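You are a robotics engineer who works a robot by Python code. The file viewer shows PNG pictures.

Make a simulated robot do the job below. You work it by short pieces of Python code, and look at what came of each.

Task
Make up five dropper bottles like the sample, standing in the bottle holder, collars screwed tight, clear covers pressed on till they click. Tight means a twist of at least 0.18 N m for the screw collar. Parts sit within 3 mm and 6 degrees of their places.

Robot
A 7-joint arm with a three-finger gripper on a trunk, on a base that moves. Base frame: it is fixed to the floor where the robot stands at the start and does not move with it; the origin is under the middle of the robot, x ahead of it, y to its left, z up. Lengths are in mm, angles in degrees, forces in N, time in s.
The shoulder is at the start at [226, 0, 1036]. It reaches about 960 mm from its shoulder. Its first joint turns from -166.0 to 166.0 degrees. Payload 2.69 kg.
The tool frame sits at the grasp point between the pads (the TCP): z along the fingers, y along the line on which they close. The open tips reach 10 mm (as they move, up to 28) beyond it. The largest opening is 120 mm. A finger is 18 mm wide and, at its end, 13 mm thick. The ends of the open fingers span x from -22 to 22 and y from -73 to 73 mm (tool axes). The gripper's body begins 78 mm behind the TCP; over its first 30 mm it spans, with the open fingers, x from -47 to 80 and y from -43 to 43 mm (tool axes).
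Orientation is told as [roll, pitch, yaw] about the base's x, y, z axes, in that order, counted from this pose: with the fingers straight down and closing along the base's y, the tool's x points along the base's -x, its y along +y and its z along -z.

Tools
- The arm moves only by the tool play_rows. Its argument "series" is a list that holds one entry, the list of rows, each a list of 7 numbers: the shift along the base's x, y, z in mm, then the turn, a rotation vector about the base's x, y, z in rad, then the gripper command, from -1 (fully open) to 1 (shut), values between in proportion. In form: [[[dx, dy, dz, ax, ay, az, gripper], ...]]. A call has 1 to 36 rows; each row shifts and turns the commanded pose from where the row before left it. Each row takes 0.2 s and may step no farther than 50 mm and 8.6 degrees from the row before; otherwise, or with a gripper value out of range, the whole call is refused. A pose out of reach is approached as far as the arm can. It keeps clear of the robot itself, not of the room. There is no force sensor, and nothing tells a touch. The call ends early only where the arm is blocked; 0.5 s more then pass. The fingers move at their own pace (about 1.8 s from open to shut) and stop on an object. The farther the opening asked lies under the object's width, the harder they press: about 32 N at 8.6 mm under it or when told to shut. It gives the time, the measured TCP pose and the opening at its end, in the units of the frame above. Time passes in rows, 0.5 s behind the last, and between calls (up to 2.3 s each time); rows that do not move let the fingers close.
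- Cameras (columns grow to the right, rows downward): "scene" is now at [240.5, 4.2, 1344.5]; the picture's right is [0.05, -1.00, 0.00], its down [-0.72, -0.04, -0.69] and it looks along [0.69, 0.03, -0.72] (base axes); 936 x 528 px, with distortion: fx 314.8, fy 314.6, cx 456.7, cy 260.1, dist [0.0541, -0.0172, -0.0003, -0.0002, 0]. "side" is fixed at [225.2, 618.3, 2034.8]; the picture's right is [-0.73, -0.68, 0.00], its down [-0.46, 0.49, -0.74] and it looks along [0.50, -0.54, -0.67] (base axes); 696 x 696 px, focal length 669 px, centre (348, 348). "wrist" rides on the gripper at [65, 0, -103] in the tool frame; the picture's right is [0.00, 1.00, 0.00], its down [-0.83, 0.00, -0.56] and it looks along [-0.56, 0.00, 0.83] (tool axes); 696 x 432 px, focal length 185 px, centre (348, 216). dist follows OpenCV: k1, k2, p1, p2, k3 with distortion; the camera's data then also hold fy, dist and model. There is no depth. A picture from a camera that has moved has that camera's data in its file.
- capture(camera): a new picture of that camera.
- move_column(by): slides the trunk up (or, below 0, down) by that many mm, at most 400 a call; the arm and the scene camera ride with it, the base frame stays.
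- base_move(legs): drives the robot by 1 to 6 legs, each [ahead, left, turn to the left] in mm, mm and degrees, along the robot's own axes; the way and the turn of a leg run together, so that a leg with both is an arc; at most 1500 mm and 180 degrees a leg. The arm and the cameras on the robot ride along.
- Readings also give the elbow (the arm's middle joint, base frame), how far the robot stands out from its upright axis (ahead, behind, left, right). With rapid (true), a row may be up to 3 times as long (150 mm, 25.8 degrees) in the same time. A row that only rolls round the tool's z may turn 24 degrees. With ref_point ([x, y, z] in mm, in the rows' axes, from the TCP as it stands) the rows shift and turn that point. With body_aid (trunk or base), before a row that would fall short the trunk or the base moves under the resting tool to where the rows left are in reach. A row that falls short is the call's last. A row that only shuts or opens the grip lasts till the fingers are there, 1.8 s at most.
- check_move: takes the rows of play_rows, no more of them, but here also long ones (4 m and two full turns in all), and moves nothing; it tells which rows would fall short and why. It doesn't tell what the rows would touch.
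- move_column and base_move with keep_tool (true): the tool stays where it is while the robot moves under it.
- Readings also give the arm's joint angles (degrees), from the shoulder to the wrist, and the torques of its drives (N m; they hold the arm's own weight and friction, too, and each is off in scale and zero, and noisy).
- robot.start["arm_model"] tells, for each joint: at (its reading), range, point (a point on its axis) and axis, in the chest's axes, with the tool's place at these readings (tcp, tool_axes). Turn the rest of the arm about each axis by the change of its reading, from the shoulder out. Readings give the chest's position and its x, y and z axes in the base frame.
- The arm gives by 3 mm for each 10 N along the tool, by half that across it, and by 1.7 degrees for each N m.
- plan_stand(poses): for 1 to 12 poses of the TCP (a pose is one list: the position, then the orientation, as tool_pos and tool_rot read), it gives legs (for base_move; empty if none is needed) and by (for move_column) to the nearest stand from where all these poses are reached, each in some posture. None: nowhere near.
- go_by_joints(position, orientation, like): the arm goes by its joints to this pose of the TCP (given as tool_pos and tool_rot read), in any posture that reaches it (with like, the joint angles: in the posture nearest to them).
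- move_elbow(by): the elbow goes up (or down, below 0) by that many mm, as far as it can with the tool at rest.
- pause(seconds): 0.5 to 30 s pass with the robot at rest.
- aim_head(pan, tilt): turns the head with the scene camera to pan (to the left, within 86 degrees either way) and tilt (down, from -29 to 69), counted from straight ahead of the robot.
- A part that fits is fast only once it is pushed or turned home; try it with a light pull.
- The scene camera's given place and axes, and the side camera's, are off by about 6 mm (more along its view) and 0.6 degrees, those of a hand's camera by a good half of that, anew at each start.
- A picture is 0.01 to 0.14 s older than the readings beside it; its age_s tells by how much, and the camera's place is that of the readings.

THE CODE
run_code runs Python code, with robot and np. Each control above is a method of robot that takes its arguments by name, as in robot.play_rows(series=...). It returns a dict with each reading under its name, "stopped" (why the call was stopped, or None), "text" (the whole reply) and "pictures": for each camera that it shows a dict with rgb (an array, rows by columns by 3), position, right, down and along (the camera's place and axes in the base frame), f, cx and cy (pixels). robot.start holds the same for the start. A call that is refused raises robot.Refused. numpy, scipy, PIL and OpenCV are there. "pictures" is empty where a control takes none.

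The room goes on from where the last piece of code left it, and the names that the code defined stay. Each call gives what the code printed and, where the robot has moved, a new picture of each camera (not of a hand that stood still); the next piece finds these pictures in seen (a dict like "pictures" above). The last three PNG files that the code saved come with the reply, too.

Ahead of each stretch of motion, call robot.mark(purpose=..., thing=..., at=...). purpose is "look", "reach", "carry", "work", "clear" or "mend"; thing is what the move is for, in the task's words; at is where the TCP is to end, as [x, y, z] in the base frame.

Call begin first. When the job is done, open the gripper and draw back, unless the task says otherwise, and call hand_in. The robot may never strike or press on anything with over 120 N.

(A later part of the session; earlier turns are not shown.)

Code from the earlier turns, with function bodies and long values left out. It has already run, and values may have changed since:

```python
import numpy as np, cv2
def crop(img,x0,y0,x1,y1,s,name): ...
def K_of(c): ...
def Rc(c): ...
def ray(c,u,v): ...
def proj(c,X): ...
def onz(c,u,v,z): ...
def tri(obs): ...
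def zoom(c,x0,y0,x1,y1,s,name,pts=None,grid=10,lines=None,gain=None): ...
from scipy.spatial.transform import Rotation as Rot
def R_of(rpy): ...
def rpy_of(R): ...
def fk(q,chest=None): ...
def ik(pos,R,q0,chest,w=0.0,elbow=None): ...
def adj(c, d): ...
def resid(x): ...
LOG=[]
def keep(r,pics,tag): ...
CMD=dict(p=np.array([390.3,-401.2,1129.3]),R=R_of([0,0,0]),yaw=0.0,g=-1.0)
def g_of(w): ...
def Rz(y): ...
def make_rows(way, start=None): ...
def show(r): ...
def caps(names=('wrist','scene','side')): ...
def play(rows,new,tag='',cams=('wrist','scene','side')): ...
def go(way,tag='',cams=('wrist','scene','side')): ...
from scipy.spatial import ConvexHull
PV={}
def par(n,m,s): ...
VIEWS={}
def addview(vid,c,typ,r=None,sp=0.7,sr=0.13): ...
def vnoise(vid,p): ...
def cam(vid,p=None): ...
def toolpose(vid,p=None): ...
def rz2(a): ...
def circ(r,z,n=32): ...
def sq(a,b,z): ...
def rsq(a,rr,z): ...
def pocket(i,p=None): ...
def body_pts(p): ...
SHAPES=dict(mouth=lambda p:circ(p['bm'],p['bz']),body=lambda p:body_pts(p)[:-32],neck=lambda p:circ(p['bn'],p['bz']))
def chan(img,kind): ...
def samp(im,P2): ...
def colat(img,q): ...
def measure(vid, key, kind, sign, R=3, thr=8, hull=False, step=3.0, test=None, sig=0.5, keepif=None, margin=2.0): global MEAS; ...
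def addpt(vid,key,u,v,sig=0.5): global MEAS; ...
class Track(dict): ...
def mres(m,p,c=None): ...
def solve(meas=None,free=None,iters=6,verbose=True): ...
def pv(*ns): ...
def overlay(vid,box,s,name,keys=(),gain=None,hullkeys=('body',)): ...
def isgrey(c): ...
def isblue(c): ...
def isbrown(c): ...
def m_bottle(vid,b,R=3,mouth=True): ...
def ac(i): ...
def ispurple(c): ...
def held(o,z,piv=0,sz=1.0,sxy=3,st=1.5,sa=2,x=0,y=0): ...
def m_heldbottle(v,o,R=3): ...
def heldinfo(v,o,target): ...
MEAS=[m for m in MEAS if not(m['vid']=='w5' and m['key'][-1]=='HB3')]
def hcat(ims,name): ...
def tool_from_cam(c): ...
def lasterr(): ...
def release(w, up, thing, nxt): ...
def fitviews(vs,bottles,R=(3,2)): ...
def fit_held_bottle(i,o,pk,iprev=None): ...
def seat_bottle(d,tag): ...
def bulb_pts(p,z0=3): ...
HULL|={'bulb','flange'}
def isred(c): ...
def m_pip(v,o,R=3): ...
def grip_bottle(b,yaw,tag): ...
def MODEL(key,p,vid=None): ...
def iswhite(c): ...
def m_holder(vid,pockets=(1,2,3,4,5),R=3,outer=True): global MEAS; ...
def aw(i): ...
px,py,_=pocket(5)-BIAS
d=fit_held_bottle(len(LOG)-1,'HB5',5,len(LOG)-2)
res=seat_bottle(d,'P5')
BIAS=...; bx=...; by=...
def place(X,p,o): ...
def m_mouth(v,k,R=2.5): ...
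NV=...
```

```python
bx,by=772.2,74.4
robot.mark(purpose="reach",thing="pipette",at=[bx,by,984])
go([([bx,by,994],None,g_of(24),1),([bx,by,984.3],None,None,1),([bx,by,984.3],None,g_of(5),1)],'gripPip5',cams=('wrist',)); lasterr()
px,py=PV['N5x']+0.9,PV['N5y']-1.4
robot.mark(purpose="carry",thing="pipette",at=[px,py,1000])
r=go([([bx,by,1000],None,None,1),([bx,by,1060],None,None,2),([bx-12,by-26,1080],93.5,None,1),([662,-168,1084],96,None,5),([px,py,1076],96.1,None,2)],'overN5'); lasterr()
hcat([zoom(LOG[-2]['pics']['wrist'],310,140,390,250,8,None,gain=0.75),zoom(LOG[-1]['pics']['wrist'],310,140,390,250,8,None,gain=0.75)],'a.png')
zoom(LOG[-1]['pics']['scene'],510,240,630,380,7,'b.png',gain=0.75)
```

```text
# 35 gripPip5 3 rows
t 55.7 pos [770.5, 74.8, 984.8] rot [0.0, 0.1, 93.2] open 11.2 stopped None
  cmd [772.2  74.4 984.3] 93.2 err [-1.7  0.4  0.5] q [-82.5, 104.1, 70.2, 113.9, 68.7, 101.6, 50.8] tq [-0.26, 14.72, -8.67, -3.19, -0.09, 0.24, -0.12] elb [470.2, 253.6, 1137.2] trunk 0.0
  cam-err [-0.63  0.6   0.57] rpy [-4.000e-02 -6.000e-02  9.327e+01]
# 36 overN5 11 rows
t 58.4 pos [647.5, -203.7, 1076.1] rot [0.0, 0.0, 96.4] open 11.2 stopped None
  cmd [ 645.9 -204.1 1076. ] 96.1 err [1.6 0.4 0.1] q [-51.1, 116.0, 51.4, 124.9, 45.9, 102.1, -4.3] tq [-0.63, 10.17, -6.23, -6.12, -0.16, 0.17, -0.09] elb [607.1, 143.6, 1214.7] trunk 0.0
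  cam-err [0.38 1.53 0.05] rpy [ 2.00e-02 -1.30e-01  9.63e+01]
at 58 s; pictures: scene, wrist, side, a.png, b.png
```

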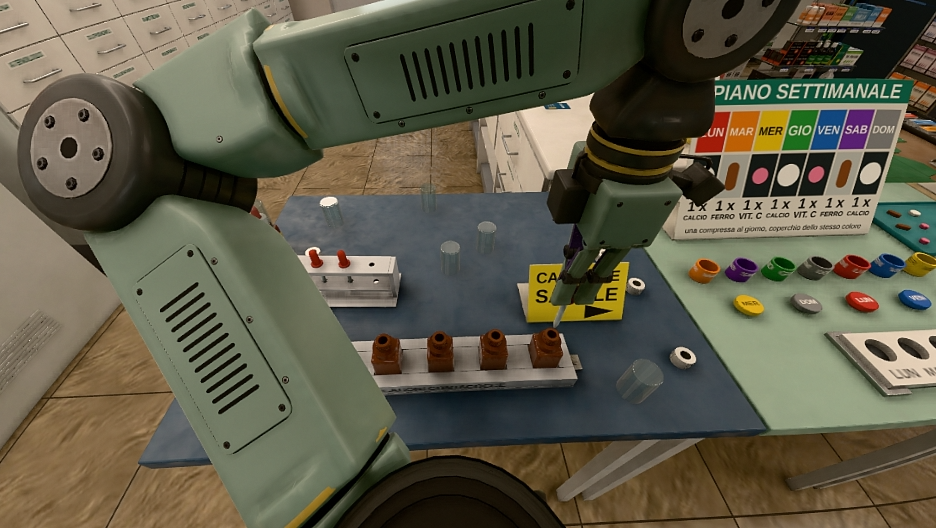

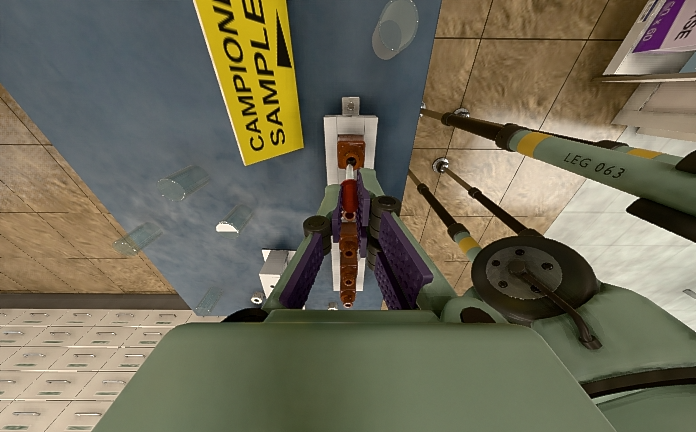

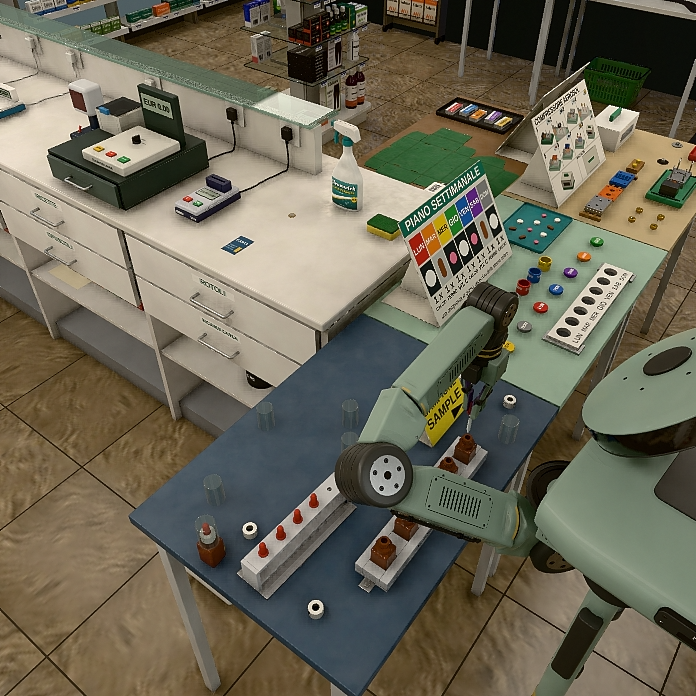

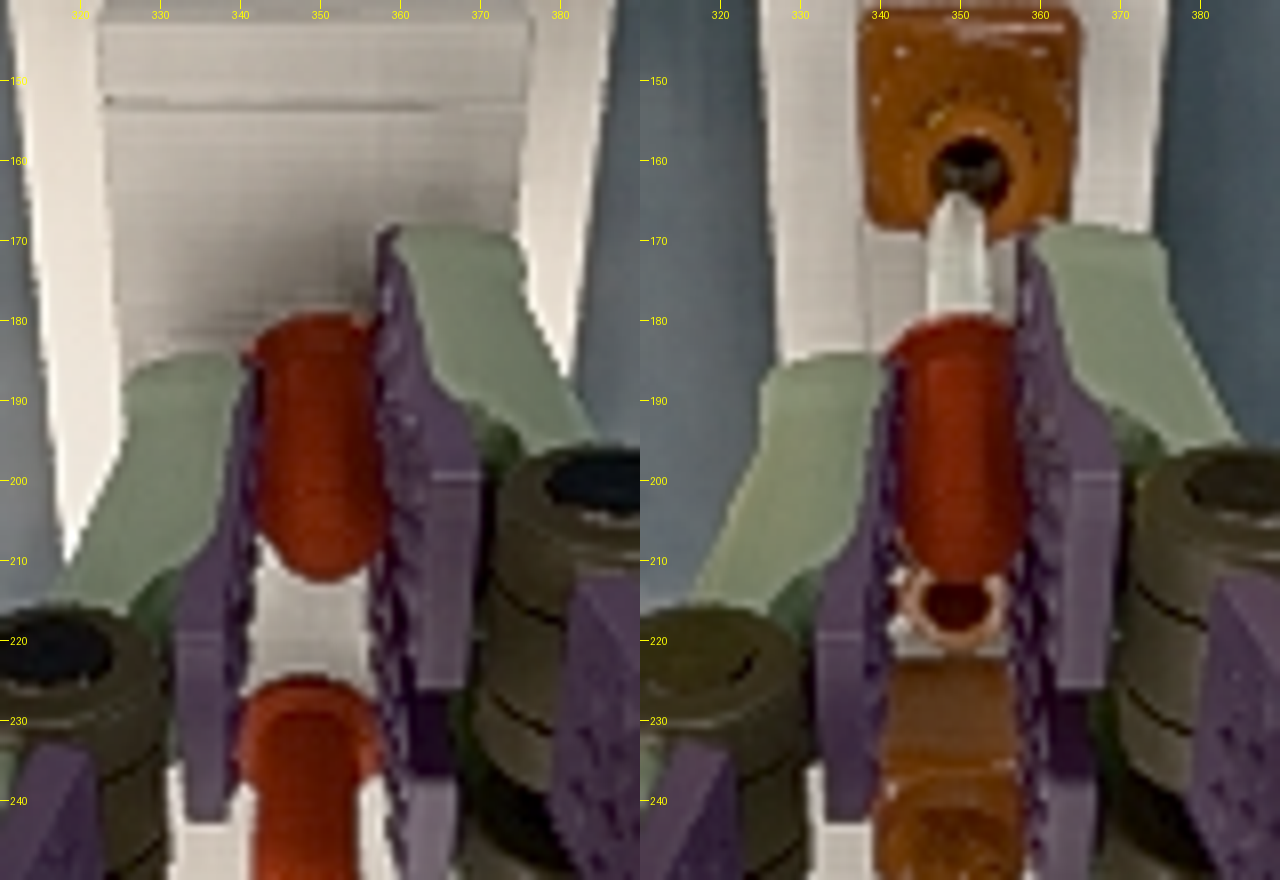

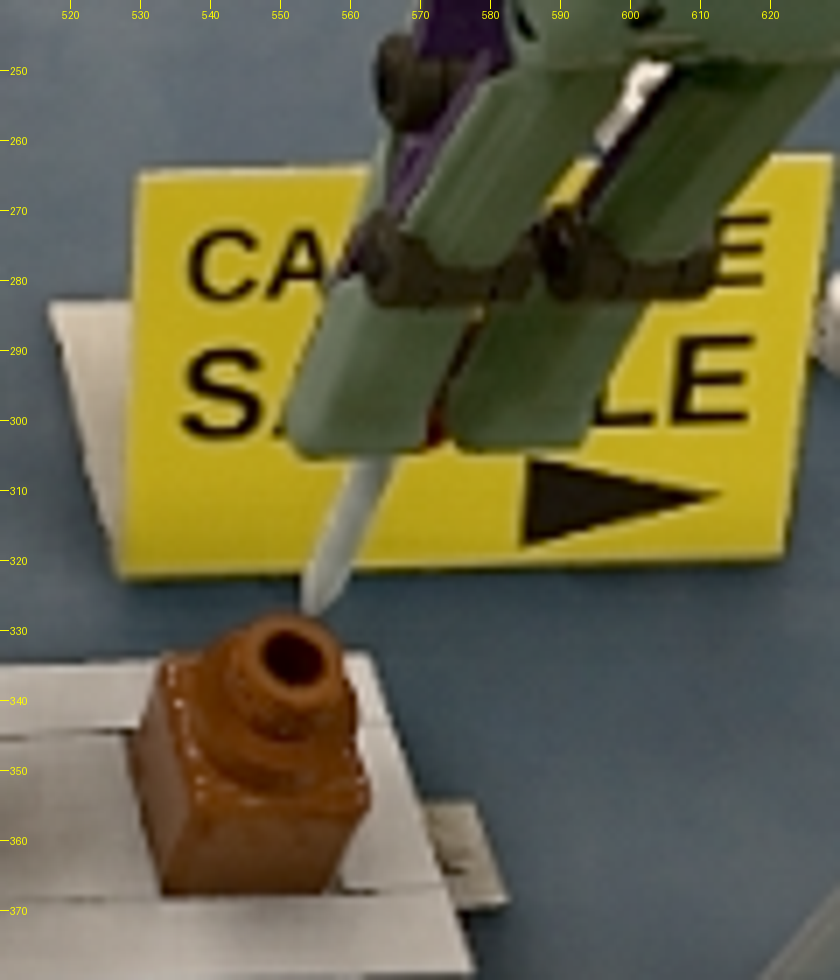

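```python
def quickview(i,mouths='',scene=True):
    v=aw(i); vs=[v]
    if scene and 'scene' in LOG[i]['pics']: vs.append(ac(i))
    for R_ in(3,2):
        for u in vs:
            m_holder(u,R=R_)
            for k in mouths: m_mouth(u,k,R_)
        solve([m for m in MEAS if m['vid'] in vs],free={f'{u}_{k}' for u in vs for k in range(6)},iters=3,verbose=False)
    print('  tool-cmd',np.round(toolpose(v)[0]-LOG[i]['cmd'][0],2)); return v
def m_heldpip(v,o,R=3):
    t=lambda ci,co:isred(ci) and not ispurple(co)
    return measure(v,('bulb',o),'rg',1,R=R,thr=6,hull=True,step=1.5,test=t,keepif=lambda X,q,n:n[1]>0.5)+measure(v,('flange',o),'rg',1,R=R,thr=10,hull=True,step=1.5,test=t,keepif=lambda X,q,n:n[1]<-0.6)
v35=aw(35); v=quickview(36,'5')
held('HP5',-35.2,piv=15,sz=0.8,st=1.0)
for R_ in(3,2):
    m_heldpip(v35,'HP5',R_); 
    solve([m for m in MEAS if m['key'][-1]=='HP5'],free={'HP5'+a for a in 'xyzuv'},iters=3)
pv(*['HP5'+a for a in 'xyzuv'])
X,rr=tri([(cam(v),349.8,164.9),(cam('c36'),555,326.7)]); print('tip',X,rr)
mouth=lambda k:np.array([PV[f'N{k}x'],PV[f'N{k}y'],PV['zt']+PV['nz']+PV['bz']])
A=heldinfo(v,'HP5',mouth(5)); print('tip-flange',X-A[0],'mouth-tip',mouth(5)-X)
hcat([overlay(v35,(320,150,380,230),9,None,gain=0.75),overlay(v,(320,150,380,230),9,None,gain=0.75,keys=[('bulb','HP5'),('flange','HP5')])],'a.png')
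```

```text
tool-cmd [ 1.32  1.58 -0.45]
n 15 median 0.135 >1px 0 step 0.13
n 14 median 0.138 >1px 0 step 0.121
HP5x=-0.97(0.42)  HP5y=0.76(0.24)  HP5z=-34.79(0.73)  HP5u=-0.32(0.83)  HP5v=1.01(0.71)
tip [ 647.11722223 -203.80775333  980.29677873] [array([-0.1,  0.1]), array([0.1, 0.1])]
base [ 646.71 -203.74 1040.75] tilt dx,dy deg [-0.42  0.85] yaw 96.31 target-base [ -1.69   1.05 -75.39]
tip-flange [  0.40865201  -0.06912747 -60.45735537] mouth-tip [ -2.09366288   1.11666149 -14.93569463]
at 58 s; pictures: a.png
```

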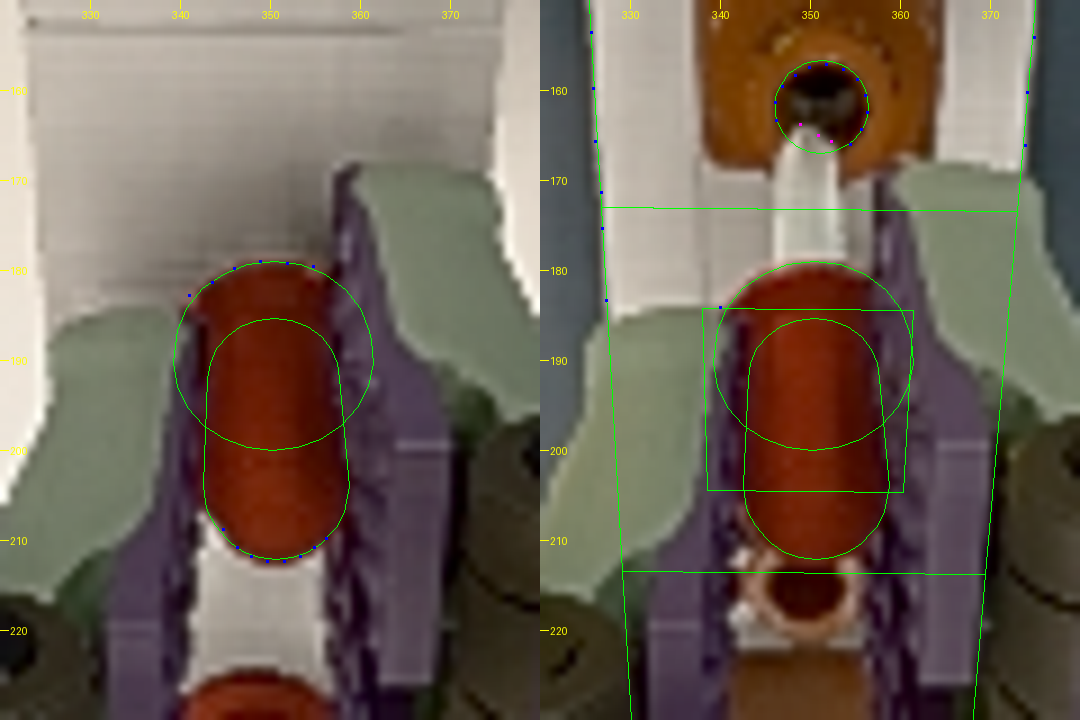

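```python
x,y,z=CMD['p']+[-1.6,1.0,0]
go([([x,y,z-9],None,None,1),([x,y,z-28],None,None,1),([x,y,z-62],None,None,1),([x,y,z-74.0],None,None,1)],'inN5'); lasterr()
i=len(LOG)-1; v=quickview(i,'',scene=False); heldinfo(v,'HP5',mouth(5))
overlay(v,(300,130,400,240),8,'a.png',gain=0.75,keys=[('bulb','HP5'),('flange','HP5'),('neck','N5'),('body','N5')]);
```

```text
# 37 inN5 4 rows
t 59.7 pos [644.7, -200.5, 1001.7] rot [-0.2, 0.1, 96.3] open 11.2 stopped None
  cmd [ 644.3 -203.1 1002. ] 96.1 err [ 0.4  2.6 -0.3] q [-51.8, 111.6, 59.1, 134.3, 53.3, 94.8, -6.4] tq [-0.27, 10.39, -5.18, -3.82, -0.42, 0.0, -0.12] elb [617.5, 154.4, 1188.0] trunk 0.0
  cam-err [ 1.49  1.08 -1.93] rpy [-1.700e-01  3.000e-02  9.627e+01]
  tool-cmd [ 1.21  1.48 -1.83]
base [ 645.1  -202.91  965.38] tilt dx,dy deg [-0.6   0.97] yaw 96.29 target-base [-0.08  0.22 -0.02]
at 60 s; pictures: scene, wrist, side, a.png
```

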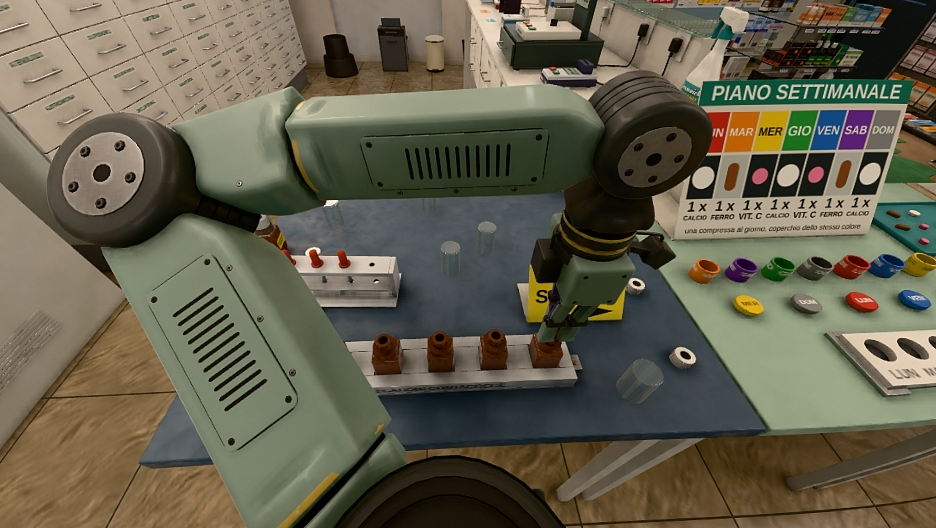

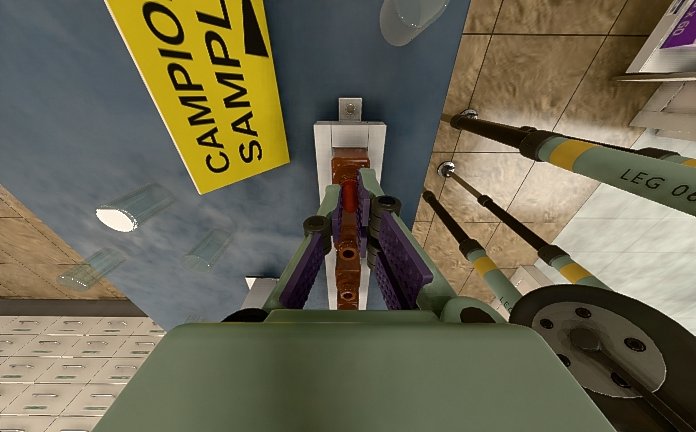

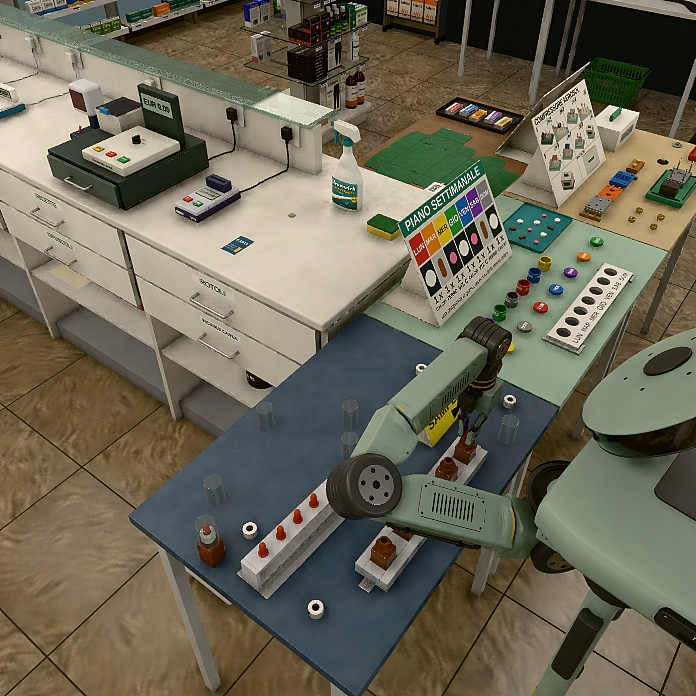

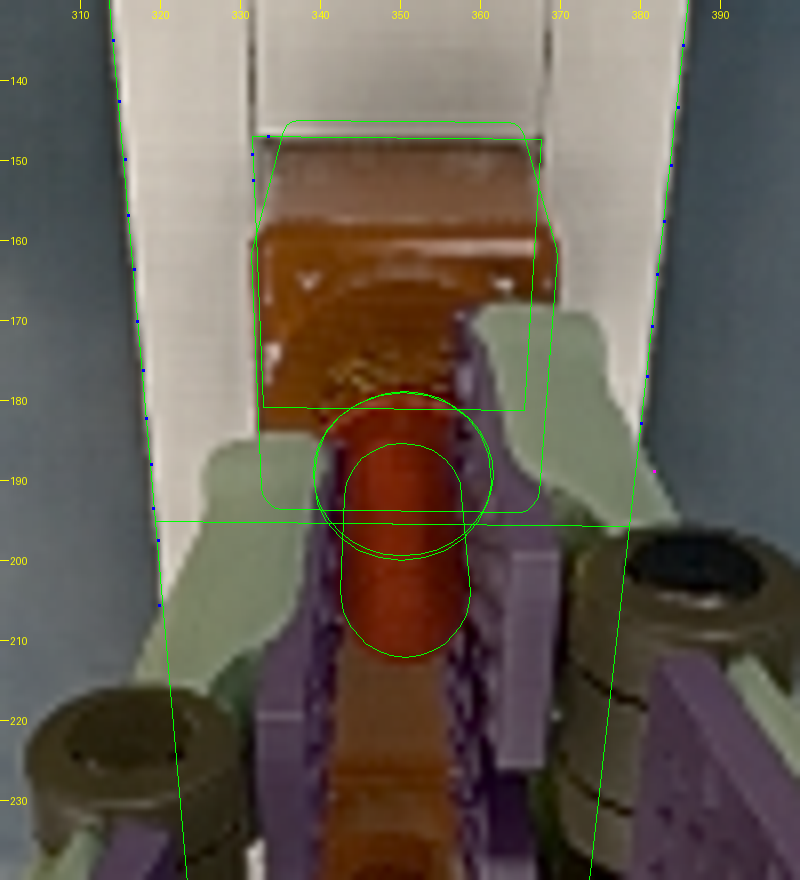

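```python
def leave_pip(k):
    x,y,z=CMD['p']
    robot.mark(purpose="clear",thing="pipette",at=[x,y,1032])
    go([([x,y,z],None,g_of(30),1),([x,y,z+30],None,None,1)],f'relN{k}',cams=('wrist',)); lasterr()
    return len(LOG)-1
def fetch_pip(k):
    o=f'P{k}'; x,y,z=CMD['p']
    bx,by=PV[o+'x']+0.6,PV[o+'y']-1.0
    robot.mark(purpose="reach",thing="pipette",at=[bx,by,984])
    u=np.array([bx-x,by-y]); L=np.linalg.norm(u); u/=L
    go([([x+25*u[0],y+25*u[1],1044],96,None,1),([bx-35*u[0],by-35*u[1],1030],93.5,None,None),([bx,by,1014],93.2,None,2)],f'above{o}',cams=('wrist',)); lasterr()
    i=len(LOG)-1; v=aw(i)
    for R_ in(3,2):
        m_holder(v,R=R_)
        for j in range(max(1,k-2),k+1): m_pip(v,f'P{j}',R_)
        solve([m for m in MEAS if m['vid']==v],free={f'{v}_{j}' for j in range(6)},iters=3,verbose=False)
    tp=toolpose(v)[0]; e=tp-CMD['p']; print('  tool-cmd',np.round(e,2))
    # bulb is to sit 0.8 toward the finger pair and 0.9 toward the camera
    bx,by=np.array([PV[o+'x']+0.75,PV[o+'y']+0.7])-e[:2]; zg=984.8-0.5*e[2]
    assert np.hypot(bx-CMD['p'][0],by-CMD['p'][1])<3
    go([([bx,by,994],None,g_of(24),1),([bx,by,zg],None,None,1),([bx,by,zg],None,g_of(5),1)],f'grip{o}',cams=('wrist',)); lasterr()
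    assert 9<LOG[-1]['r']['opening']<13
    ig=len(LOG)-1
    px,py=PV[f'N{k}x']+0.2,PV[f'N{k}y']-0.3
    robot.mark(purpose="carry",thing="pipette",at=[px,py,1001])
    u=np.array([px-bx,py-by]); u/=np.linalg.norm(u)
    go([([bx,by,1000],None,None,1),([bx,by,1058],None,None,2),([bx+26*u[0],by+26*u[1],1078],93.5,None,1),([px-36*u[0],py-36*u[1],1082],96,None,None),([px,py,1073],96.1,None,2)],f'overN{k}'); lasterr()
    i=len(LOG)-1; vg=aw(ig); v=quickview(i,str(k)); h=f'HP{k}'
    held(h,PV['zt']+PV['fz']-(LOG[ig]['cmd'][0][2]+0.3),piv=15,sz=0.7,st=0.7,x=-0.8,y=0.7,sxy=1.5)
    for R_ in(3,2):
        m_heldpip(vg,h,R_); solve([m for m in MEAS if m['key'][-1]==h],free={h+a for a in 'xyzuv'},iters=3,verbose=False)
    pv(*[h+a for a in 'xyzuv']); A=heldinfo(v,h,mouth(k))
    SHAPES['tube']=lambda p:np.vstack([circ(3.3,0,16),circ(3.3,-53,16),circ(1.5,-61.5,16)]); HULL.add('tube')
    c=cam(f'c{i}'); U=proj(c,MODEL(('tube',h),PV,v)); q=proj(c,mouth(k))[0]
    hcat([overlay(v,(320,140,380,230),8,None,gain=0.75,keys=[('bulb',h),('flange',h),('tube',h)]),zoom(c,q[0]-35,q[1]-55,q[0]+35,q[1]+35,8,None,lines=[U[np.r_[ConvexHull(U).vertices,ConvexHull(U).vertices[0]]]],gain=0.75)],'a.png')
    return mouth(k)-A[0]
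i5=leave_pip(5)
d=fetch_pip(4)
overlay(aw(i5),(300,130,400,240),6,'b.png',gain=0.75,keys=[('neck','N5')]);
```

```text
# 38 relN5 2 rows
t 61.0 pos [645.3, -201.2, 1031.1] rot [-0.2, 0.1, 96.3] open 30.0 stopped None
  cmd [ 644.3 -203.1 1032. ] 96.1 err [ 1.   1.9 -0.9] q [-52.0, 113.1, 55.3, 131.2, 49.9, 97.7, -5.6] tq [-0.14, 10.66, -6.45, -5.52, 0.03, 0.0, -0.16] elb [611.6, 155.5, 1193.6] trunk 0.0
  cam-err [ 0.6   3.65 -2.25] rpy [-1.800e-01  4.000e-02  9.636e+01]
# 39 aboveP4 9 rows
t 63.2 pos [769.2, 119.0, 1012.1] rot [0.2, -0.1, 93.2] open 30.0 stopped None
  cmd [ 769.9  119.2 1014. ] 93.2 err [-0.7 -0.2 -1.9] q [-85.4, 106.1, 68.9, 107.9, 67.5, 104.3, 58.5] tq [-0.55, 16.16, -9.16, -3.15, 0.07, 0.08, -0.21] elb [451.9, 252.4, 1147.8] trunk 0.0
  cam-err [-0.26  0.4  -2.11] rpy [ 3.100e-01 -8.000e-02  9.317e+01]
  tool-cmd [-0.24  0.65 -1.52]
# 40 gripP4 3 rows
t 64.6 pos [769.9, 120.2, 985.7] rot [0.2, -0.1, 93.2] open 11.2 stopped None
  cmd [770.3 120.3 985.6] 93.2 err [-0.4 -0.1  0.1] q [-86.4, 105.7, 72.3, 110.2, 68.8, 100.6, 58.7] tq [-0.42, 15.7, -9.17, -3.33, -0.07, 0.14, -0.1] elb [444.4, 257.8, 1143.1] trunk 0.0
  cam-err [0.26 1.24 0.75] rpy [ 0.16 -0.18 93.3 ]
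# 41 overN4 11 rows
t 67.3 pos [638.9, -128.4, 1074.2] rot [0.1, 0.0, 96.2] open 11.2 stopped None
  cmd [ 638.3 -128.3 1073. ] 96.1 err [ 0.6 -0.1  1.2] q [-70.7, 116.8, 47.9, 129.6, 42.3, 100.1, 10.0] tq [0.14, 9.99, -5.43, -6.7, -0.12, 0.25, -0.14] elb [519.4, 200.6, 1218.8] trunk 0.0
  cam-err [ 1.12 -0.36 -0.47] rpy [-4.000e-02 -3.000e-02  9.616e+01]
  tool-cmd [ 0.78 -0.34 -0.72]
HP4x=-0.93(0.36)  HP4y=0.76(0.24)  HP4z=-35.87(0.62)  HP4u=-0.33(0.63)  HP4v=0.82(0.57)
base [ 638.52 -129.8  1036.41] tilt dx,dy deg [-0.44  0.74] yaw 96.17 target-base [ -0.45   1.83 -71.05]
at 67 s; pictures: scene, wrist, side, a.png, b.png
```

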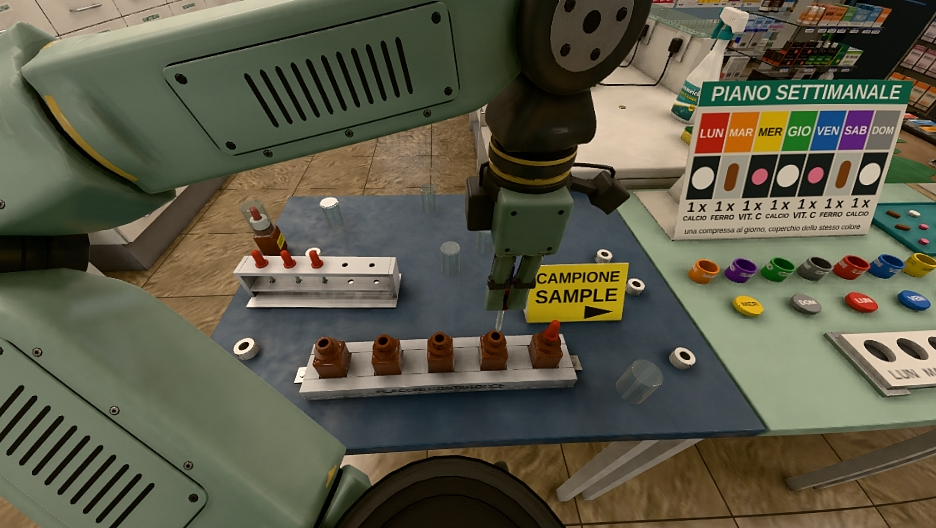

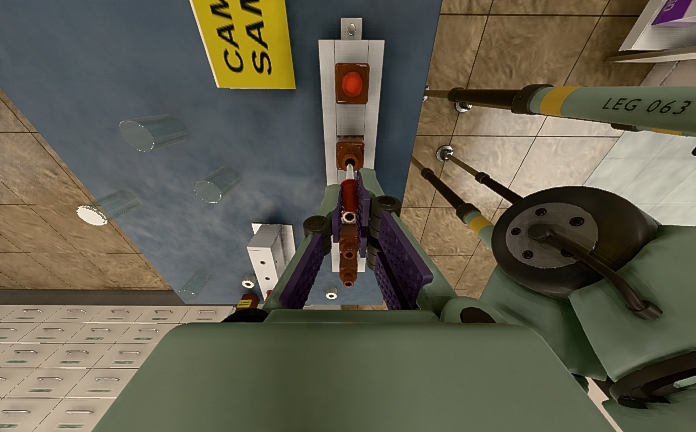

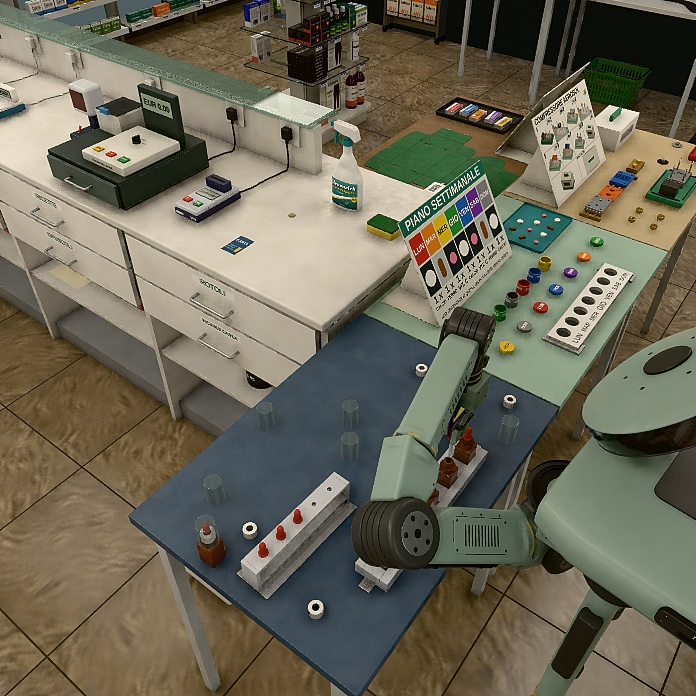

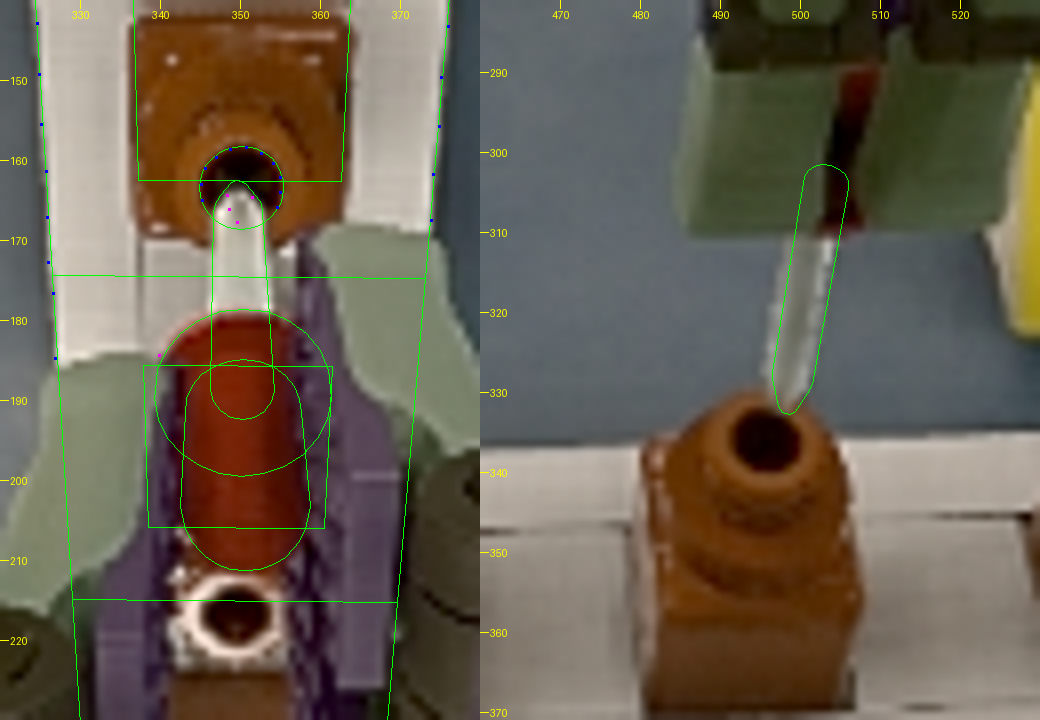

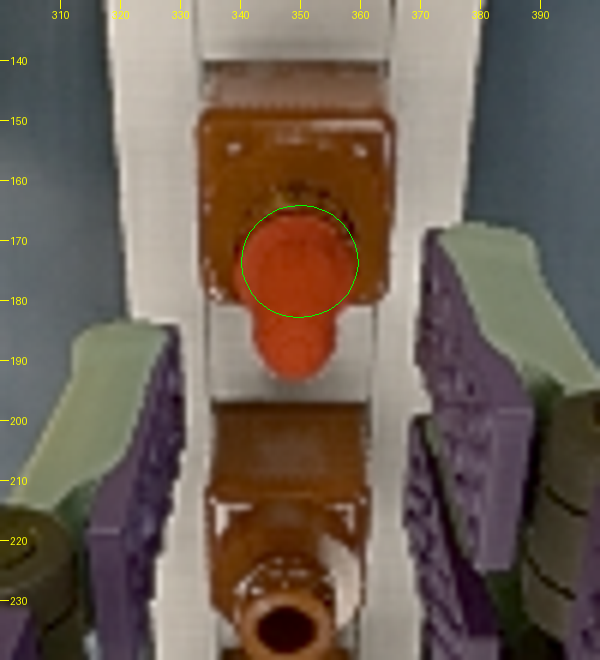

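```python
def lower_pip(k,d):
    x,y,z=CMD['p']+[d[0],d[1],0]; zf=z+d[2]+0.7
    go([([x,y,z-6],None,None,1),([x,y,z-24],None,None,1),([x,y,zf+12],None,None,1),([x,y,zf],None,None,1)],f'inN{k}',cams=('wrist',)); lasterr()
    i=len(LOG)-1; v=quickview(i,'',scene=False); A=heldinfo(v,f'HP{k}',mouth(k))
    h=f'HP{k}'; n=m_heldpip(v,h,3); rs=[np.round(np.median(mres(m,PV)),2) for m in MEAS if m['vid']==v and m['key'][-1]==h]; print('  in-hand residual',rs)
    return mouth(k)-A[0]
e=lower_pip(4,[-0.45,1.4,-71.05])
assert abs(e[2])<2.2
i4=leave_pip(4)
d=fetch_pip(3)
```

```text
# 42 inN4 4 rows
t 68.5 pos [639.2, -129.1, 1001.6] rot [0.1, 0.0, 96.2] open 11.2 stopped None
  cmd [ 637.8 -126.9 1002.6] 96.1 err [ 1.4 -2.2 -1.1] q [-68.7, 110.0, 55.0, 138.0, 50.6, 96.1, 6.1] tq [-0.07, 11.28, -6.34, -5.8, -0.16, 0.19, -0.18] elb [541.1, 216.8, 1177.8] trunk 0.0
  cam-err [ 2.65 -0.15  0.18] rpy [1.90e-01 6.00e-02 9.61e+01]
  tool-cmd [ 1.81 -0.7  -0.4 ]
base [ 638.96 -128.84  966.39] tilt dx,dy deg [-0.21  0.88] yaw 96.15 target-base [-0.89  0.87 -1.03]
  in-hand residual [np.float64(-0.69), np.float64(-0.62)]
# 43 relN4 2 rows
t 69.8 pos [637.3, -129.2, 1033.4] rot [0.0, 0.1, 96.2] open 30.0 stopped None
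  cmd [ 637.8 -126.9 1032.6] 96.1 err [-0.5 -2.3  0.8] q [-68.6, 111.6, 51.2, 134.7, 47.1, 98.8, 6.6] tq [0.37, 11.25, -5.96, -6.18, 0.06, 0.25, -0.07] elb [535.0, 210.3, 1189.5] trunk 0.0
  cam-err [-0.36 -1.51 -0.24] rpy [ 4.000e-02 -1.000e-02  9.624e+01]
# 44 aboveP3 9 rows
t 72.2 pos [768.2, 164.1, 1012.8] rot [0.2, -0.1, 93.4] open 30.0 stopped None
  cmd [ 767.4  164.1 1014. ] 93.2 err [ 0.8  0.  -1.2] q [-88.1, 105.8, 70.2, 103.8, 69.3, 104.8, 65.7] tq [-0.92, 16.42, -9.44, -3.0, 0.03, 0.1, -0.2] elb [437.4, 256.8, 1146.7] trunk 0.0
  cam-err [ 0.91  0.26 -0.88] rpy [ 0.33 -0.11 93.3 ]
  tool-cmd [-0.06  0.7  -0.76]
# 45 gripP3 3 rows
t 73.6 pos [767.8, 165.2, 983.9] rot [-0.2, -0.1, 93.4] open 12.1 stopped None
  cmd [767.7 165.1 985.2] 93.2 err [ 0.1  0.1 -1.3] q [-89.9, 106.8, 74.6, 106.3, 69.5, 99.3, 66.4] tq [-0.14, 15.82, -9.32, -3.22, -0.03, 0.1, -0.2] elb [425.5, 257.9, 1147.8] trunk 0.0
  cam-err [-0.06  1.35 -1.34] rpy [-0.16 -0.13 93.32]
# 46 overN3 11 rows
t 76.2 pos [630.8, -52.5, 1073.7] rot [0.1, 0.1, 96.2] open 12.1 stopped None
  cmd [ 630.2  -53.7 1073. ] 96.1 err [0.6 1.2 0.7] q [-85.0, 112.3, 45.6, 130.6, 42.9, 104.2, 22.9] tq [-0.2, 10.36, -5.66, -6.53, -0.11, 0.09, -0.13] elb [444.4, 235.6, 1193.6] trunk 0.0
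  cam-err [0.6  2.28 0.2 ] rpy [ 9.000e-02 -0.000e+00  9.633e+01]
  tool-cmd [ 0.97  1.74 -0.29]
HP3x=-1.39(0.36)  HP3y=0.42(0.22)  HP3z=-35.51(0.62)  HP3u=-0.22(0.62)  HP3v=0.86(0.57)
base [ 630.91  -53.59 1037.2 ] tilt dx,dy deg [-0.24  0.83] yaw 96.3 target-base [ -0.94   0.2  -71.84]
at 76 s; pictures: scene, wrist, side, a.png
```

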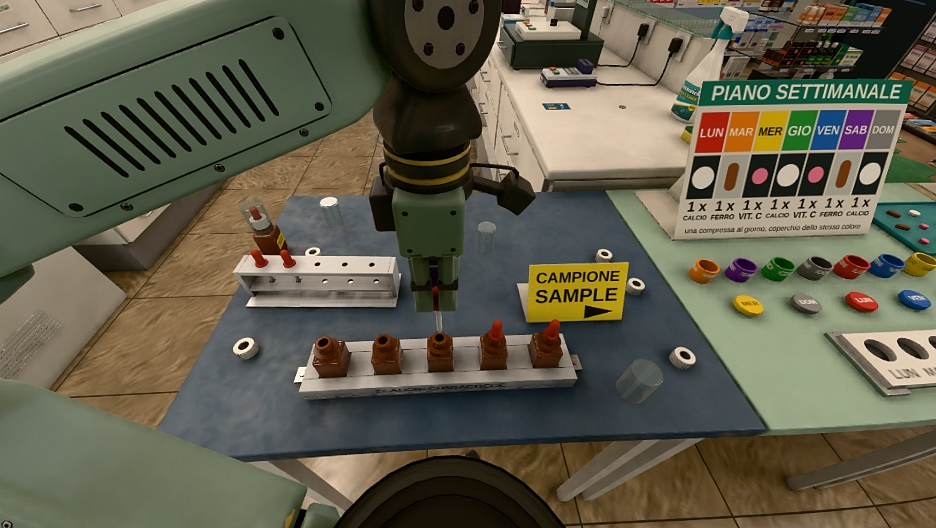

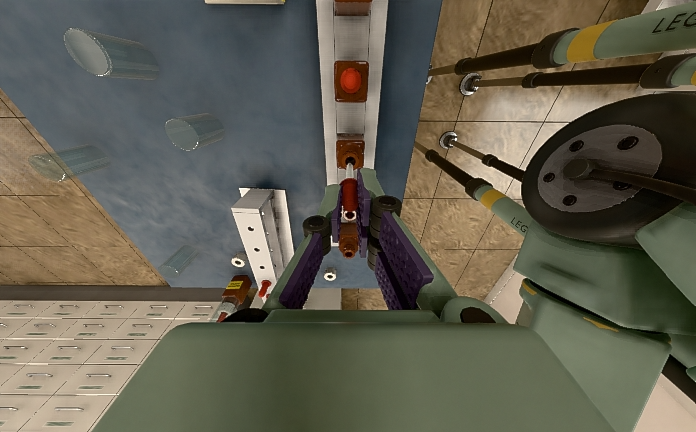

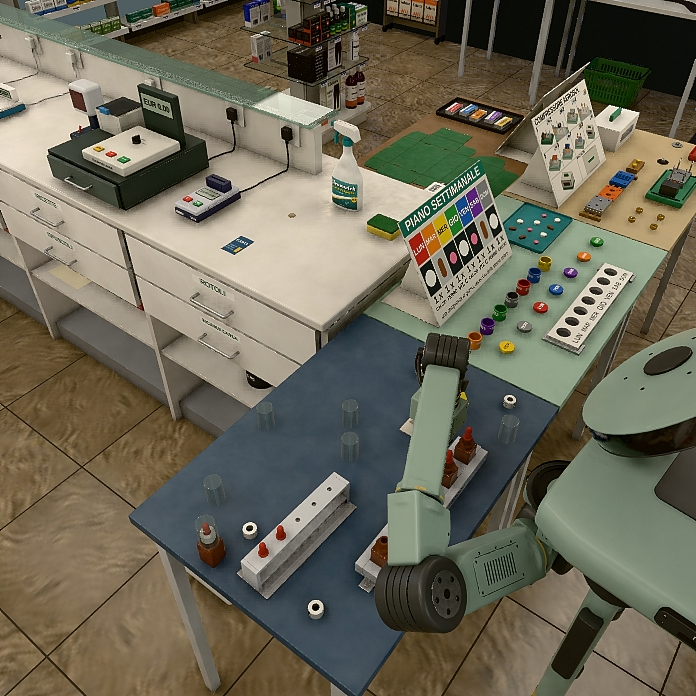

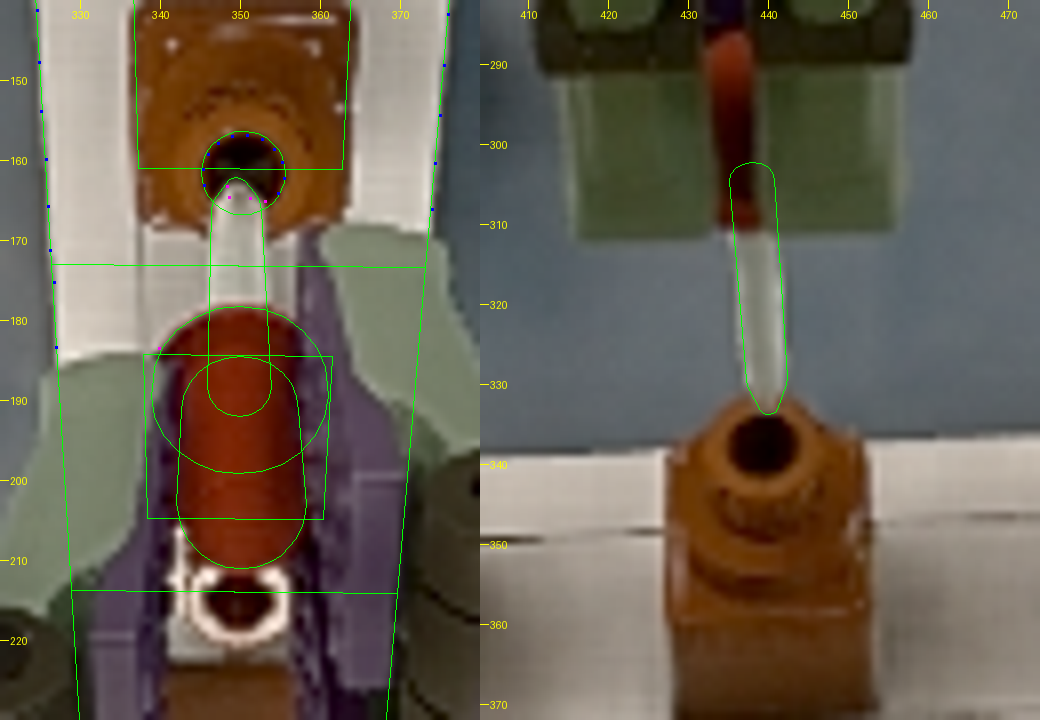

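```python
e=lower_pip(3,[-0.9,0.3,-71.84])
assert abs(e[2])<2.2
i3=leave_pip(3)
d=fetch_pip(2)
```

```text
# 47 inN3 4 rows
t 77.4 pos [629.4, -52.3, 1000.0] rot [0.2, 0.2, 96.2] open 12.1 stopped None
  cmd [ 629.3  -53.4 1001.9] 96.1 err [ 0.1  1.1 -1.9] q [-85.5, 107.4, 53.3, 139.6, 50.4, 98.2, 21.0] tq [-0.93, 10.89, -6.5, -5.04, 0.0, 0.09, -0.06] elb [443.5, 249.7, 1162.0] trunk 0.0
  cam-err [ 1.22  1.45 -1.2 ] rpy [ 0.15  0.12 96.26]
  tool-cmd [ 1.1   1.09 -1.03]
base [630.1  -54.03 965.32] tilt dx,dy deg [-0.18  0.98] yaw 96.24 target-base [-0.14  0.65  0.04]
  in-hand residual [np.float64(-0.85), np.float64(-0.88)]
# 48 relN3 2 rows
t 78.7 pos [629.1, -52.4, 1031.8] rot [0.1, 0.2, 96.2] open 29.7 stopped None
  cmd [ 629.3  -53.4 1031.9] 96.1 err [-0.2  1.  -0.1] q [-85.3, 109.0, 49.3, 136.2, 46.8, 100.9, 21.5] tq [-0.14, 10.63, -5.49, -6.06, -0.09, 0.15, -0.16] elb [441.6, 245.8, 1173.2] trunk 0.0
  cam-err [-0.47  1.92 -0.03] rpy [4.000e-02 1.500e-01 9.624e+01]
# 49 aboveP2 8 rows
t 80.8 pos [764.1, 210.3, 1012.4] rot [0.0, 0.0, 93.5] open 29.7 stopped None
  cmd [ 764.9  208.9 1014. ] 93.2 err [-0.8  1.4 -1.6] q [-90.5, 106.6, 72.2, 98.8, 70.3, 104.2, 73.2] tq [-0.86, 17.27, -9.66, -2.53, 0.1, 0.1, -0.22] elb [419.9, 259.8, 1148.7] trunk 0.0
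  cam-err [ 0.7   1.46 -1.68] rpy [ 0.00e+00 -2.00e-02  9.35e+01]
  tool-cmd [-0.38  1.71 -1.12]
# 50 gripP2 3 rows
t 82.5 pos [766.0, 209.2, 983.8] rot [0.0, -0.1, 93.0] open 10.7 stopped None
  cmd [765.5 208.9 985.4] 93.2 err [ 0.5  0.3 -1.6] q [-91.0, 104.4, 74.3, 101.4, 72.5, 102.1, 72.9] tq [0.08, 17.24, -9.3, -2.81, -0.05, 0.14, -0.21] elb [417.0, 264.2, 1135.7] trunk 0.0
  cam-err [ 0.19  1.22 -1.54] rpy [-5.000e-02 -2.000e-02  9.294e+01]
# 51 overN2 10 rows
t 85.0 pos [622.0, 21.6, 1072.6] rot [0.1, -0.2, 96.2] open 10.7 stopped None
  cmd [ 621.8   19.9 1073. ] 96.1 err [ 0.2  1.7 -0.4] q [-99.0, 110.8, 46.7, 129.1, 45.0, 106.1, 38.9] tq [0.24, 10.73, -5.38, -6.26, -0.1, 0.11, -0.19] elb [362.8, 240.7, 1187.3] trunk 0.0
  cam-err [ 0.38  1.77 -0.01] rpy [ 0.1  -0.16 96.08]
  tool-cmd [-0.32  1.5  -0.24]
HP2x=0.41(0.37)  HP2y=1.02(0.24)  HP2z=-35.48(0.62)  HP2u=-0.29(0.66)  HP2v=0.83(0.57)
base [ 620.45   21.62 1037.29] tilt dx,dy deg [-0.24  0.65] yaw 96.08 target-base [  1.17  -1.38 -71.93]
at 85 s; pictures: scene, wrist, side, a.png
```

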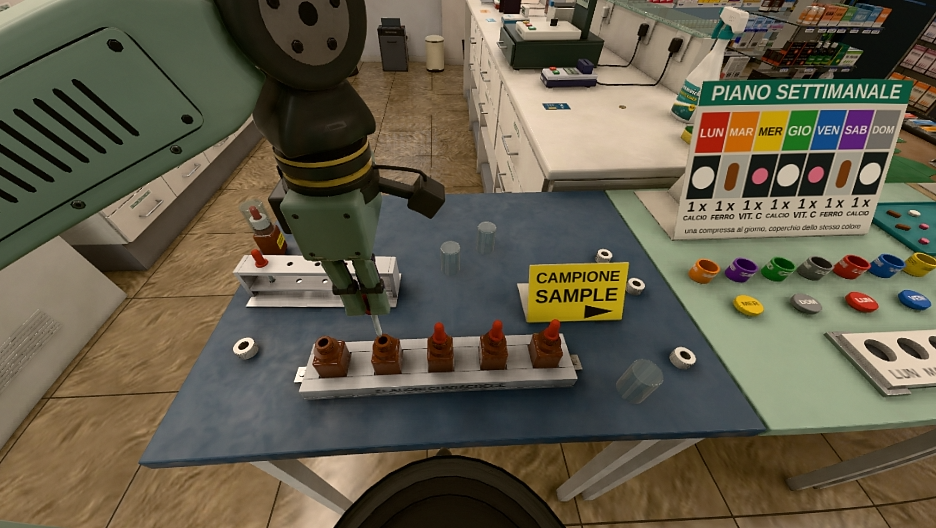

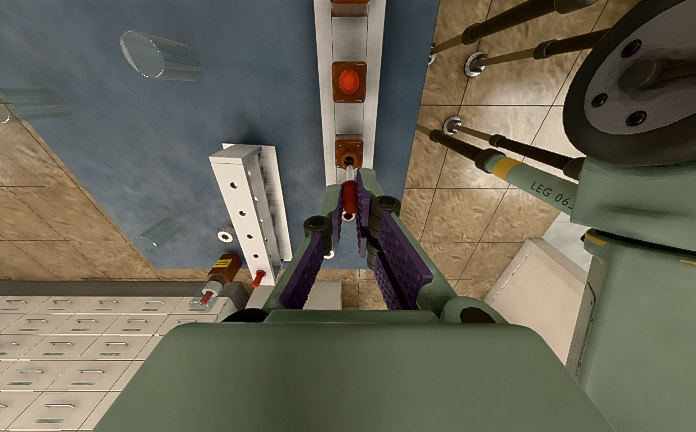

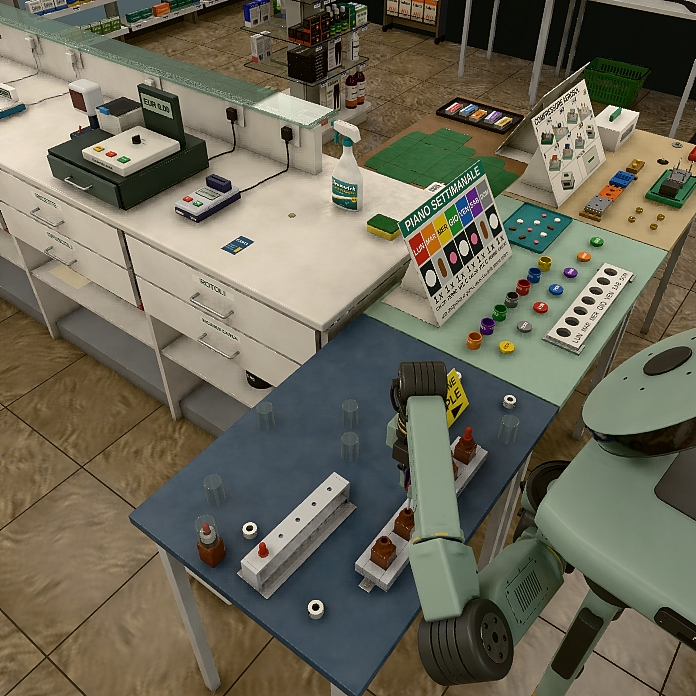

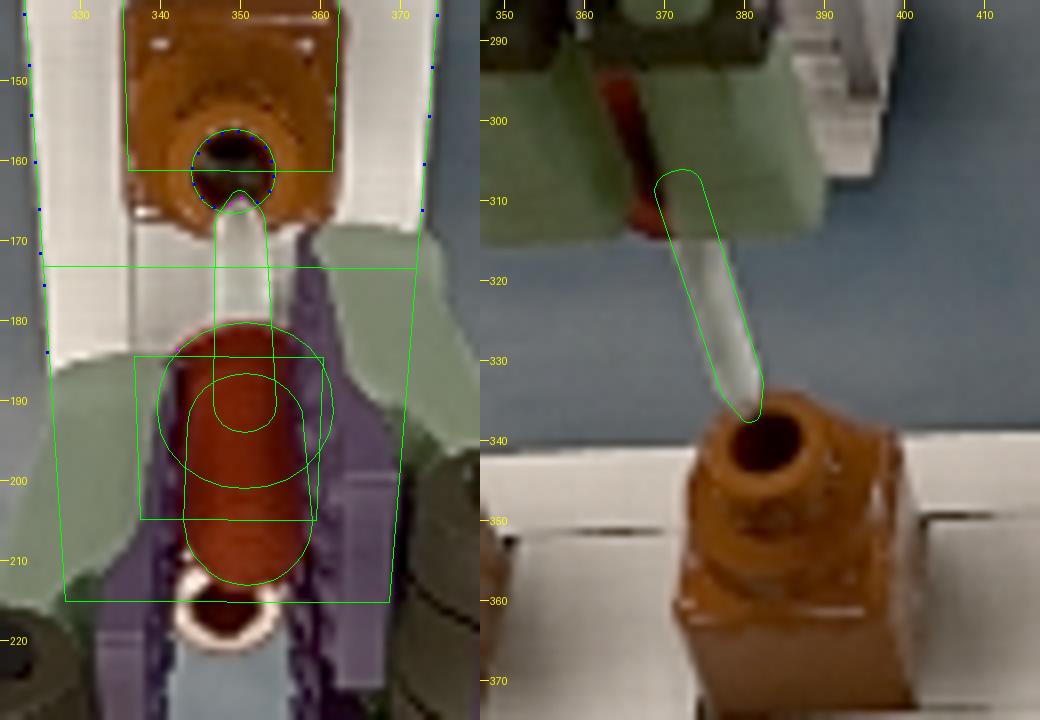

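```python
e=lower_pip(2,[1.1,-1.2,-71.93])
assert abs(e[2])<2.2
i2=leave_pip(2)
d=fetch_pip(1)
```

```text
# 52 inN2 4 rows
t 86.3 pos [621.7, 18.6, 1001.0] rot [-0.1, -0.1, 96.1] open 10.7 stopped None
  cmd [ 622.9   18.7 1001.8] 96.1 err [-1.2 -0.1 -0.8] q [-99.8, 106.2, 54.4, 138.1, 52.5, 99.6, 37.2] tq [-0.55, 10.8, -6.55, -4.97, 0.02, 0.08, -0.17] elb [362.7, 254.3, 1155.6] trunk 0.0
  cam-err [-0.56  1.99 -0.86] rpy [-4.000e-02 -2.700e-01  9.607e+01]
  tool-cmd [-0.55  1.08 -1.21]
base [621.41  20.06 965.09] tilt dx,dy deg [-0.39  0.55] yaw 96.07 target-base [0.2  0.18 0.27]
  in-hand residual [np.float64(-0.72), np.float64(-1.14)]
# 53 relN2 2 rows
t 87.7 pos [621.4, 18.4, 1032.5] rot [-0.1, -0.1, 96.1] open 30.2 stopped None
  cmd [ 622.9   18.7 1031.8] 96.1 err [-1.5 -0.3  0.7] q [-99.3, 107.9, 50.6, 134.6, 49.0, 102.3, 37.7] tq [-0.23, 11.38, -5.81, -5.66, -0.07, 0.17, -0.21] elb [362.4, 252.1, 1168.3] trunk 0.0
  cam-err [-0.78  0.71 -1.05] rpy [-0.15 -0.11 96.1 ]
# 54 aboveP1 8 rows
t 89.7 pos [764.4, 253.9, 1014.4] rot [0.1, 0.0, 93.2] open 30.2 stopped None
  cmd [ 762.5  253.9 1014. ] 93.2 err [1.9 0.  0.4] q [-91.4, 107.5, 74.4, 92.6, 71.3, 104.1, 80.8] tq [-1.23, 18.0, -9.94, -2.6, 0.04, 0.02, -0.18] elb [417.5, 258.9, 1153.7] trunk 0.0
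  cam-err [1.38 1.57 0.18] rpy [1.200e-01 2.000e-02 9.332e+01]
  tool-cmd [0.79 1.2  0.82]
# 55 gripP1 3 rows
t 91.6 pos [762.2, 255.2, 983.8] rot [0.0, -0.1, 93.2] open 11.5 stopped None
  cmd [761.9 254.4 984.4] 93.2 err [ 0.3  0.8 -0.6] q [-92.4, 105.1, 76.3, 95.5, 73.3, 101.8, 80.1] tq [-0.05, 17.45, -9.73, -2.48, -0.03, 0.13, -0.2] elb [409.9, 260.8, 1138.1] trunk 0.0
  cam-err [ 0.69  0.98 -0.88] rpy [ 1.000e-02 -9.000e-02  9.343e+01]
# 56 overN1 10 rows
t 94.1 pos [615.1, 96.3, 1073.7] rot [0.0, 0.2, 96.2] open 11.5 stopped None
  cmd [ 614.6   95.4 1073. ] 96.1 err [0.5 0.9 0.7] q [-109.1, 110.0, 50.7, 124.8, 49.6, 107.0, 54.7] tq [-0.21, 10.92, -6.91, -5.68, -0.15, 0.24, -0.13] elb [306.6, 236.5, 1180.8] trunk 0.0
  cam-err [ 1.3   1.61 -0.74] rpy [-9.000e-02  3.000e-02  9.628e+01]
  tool-cmd [ 1.33  0.95 -0.73]
HP1x=-1.50(0.36)  HP1y=0.44(0.21)  HP1z=-34.81(0.62)  HP1u=-0.33(0.62)  HP1v=0.74(0.56)
base [ 615.77   94.56 1037.46] tilt dx,dy deg [-0.5   0.73] yaw 96.28 target-base [ -1.42   1.1  -72.1 ]
at 94 s; pictures: scene, wrist, side, a.png
```

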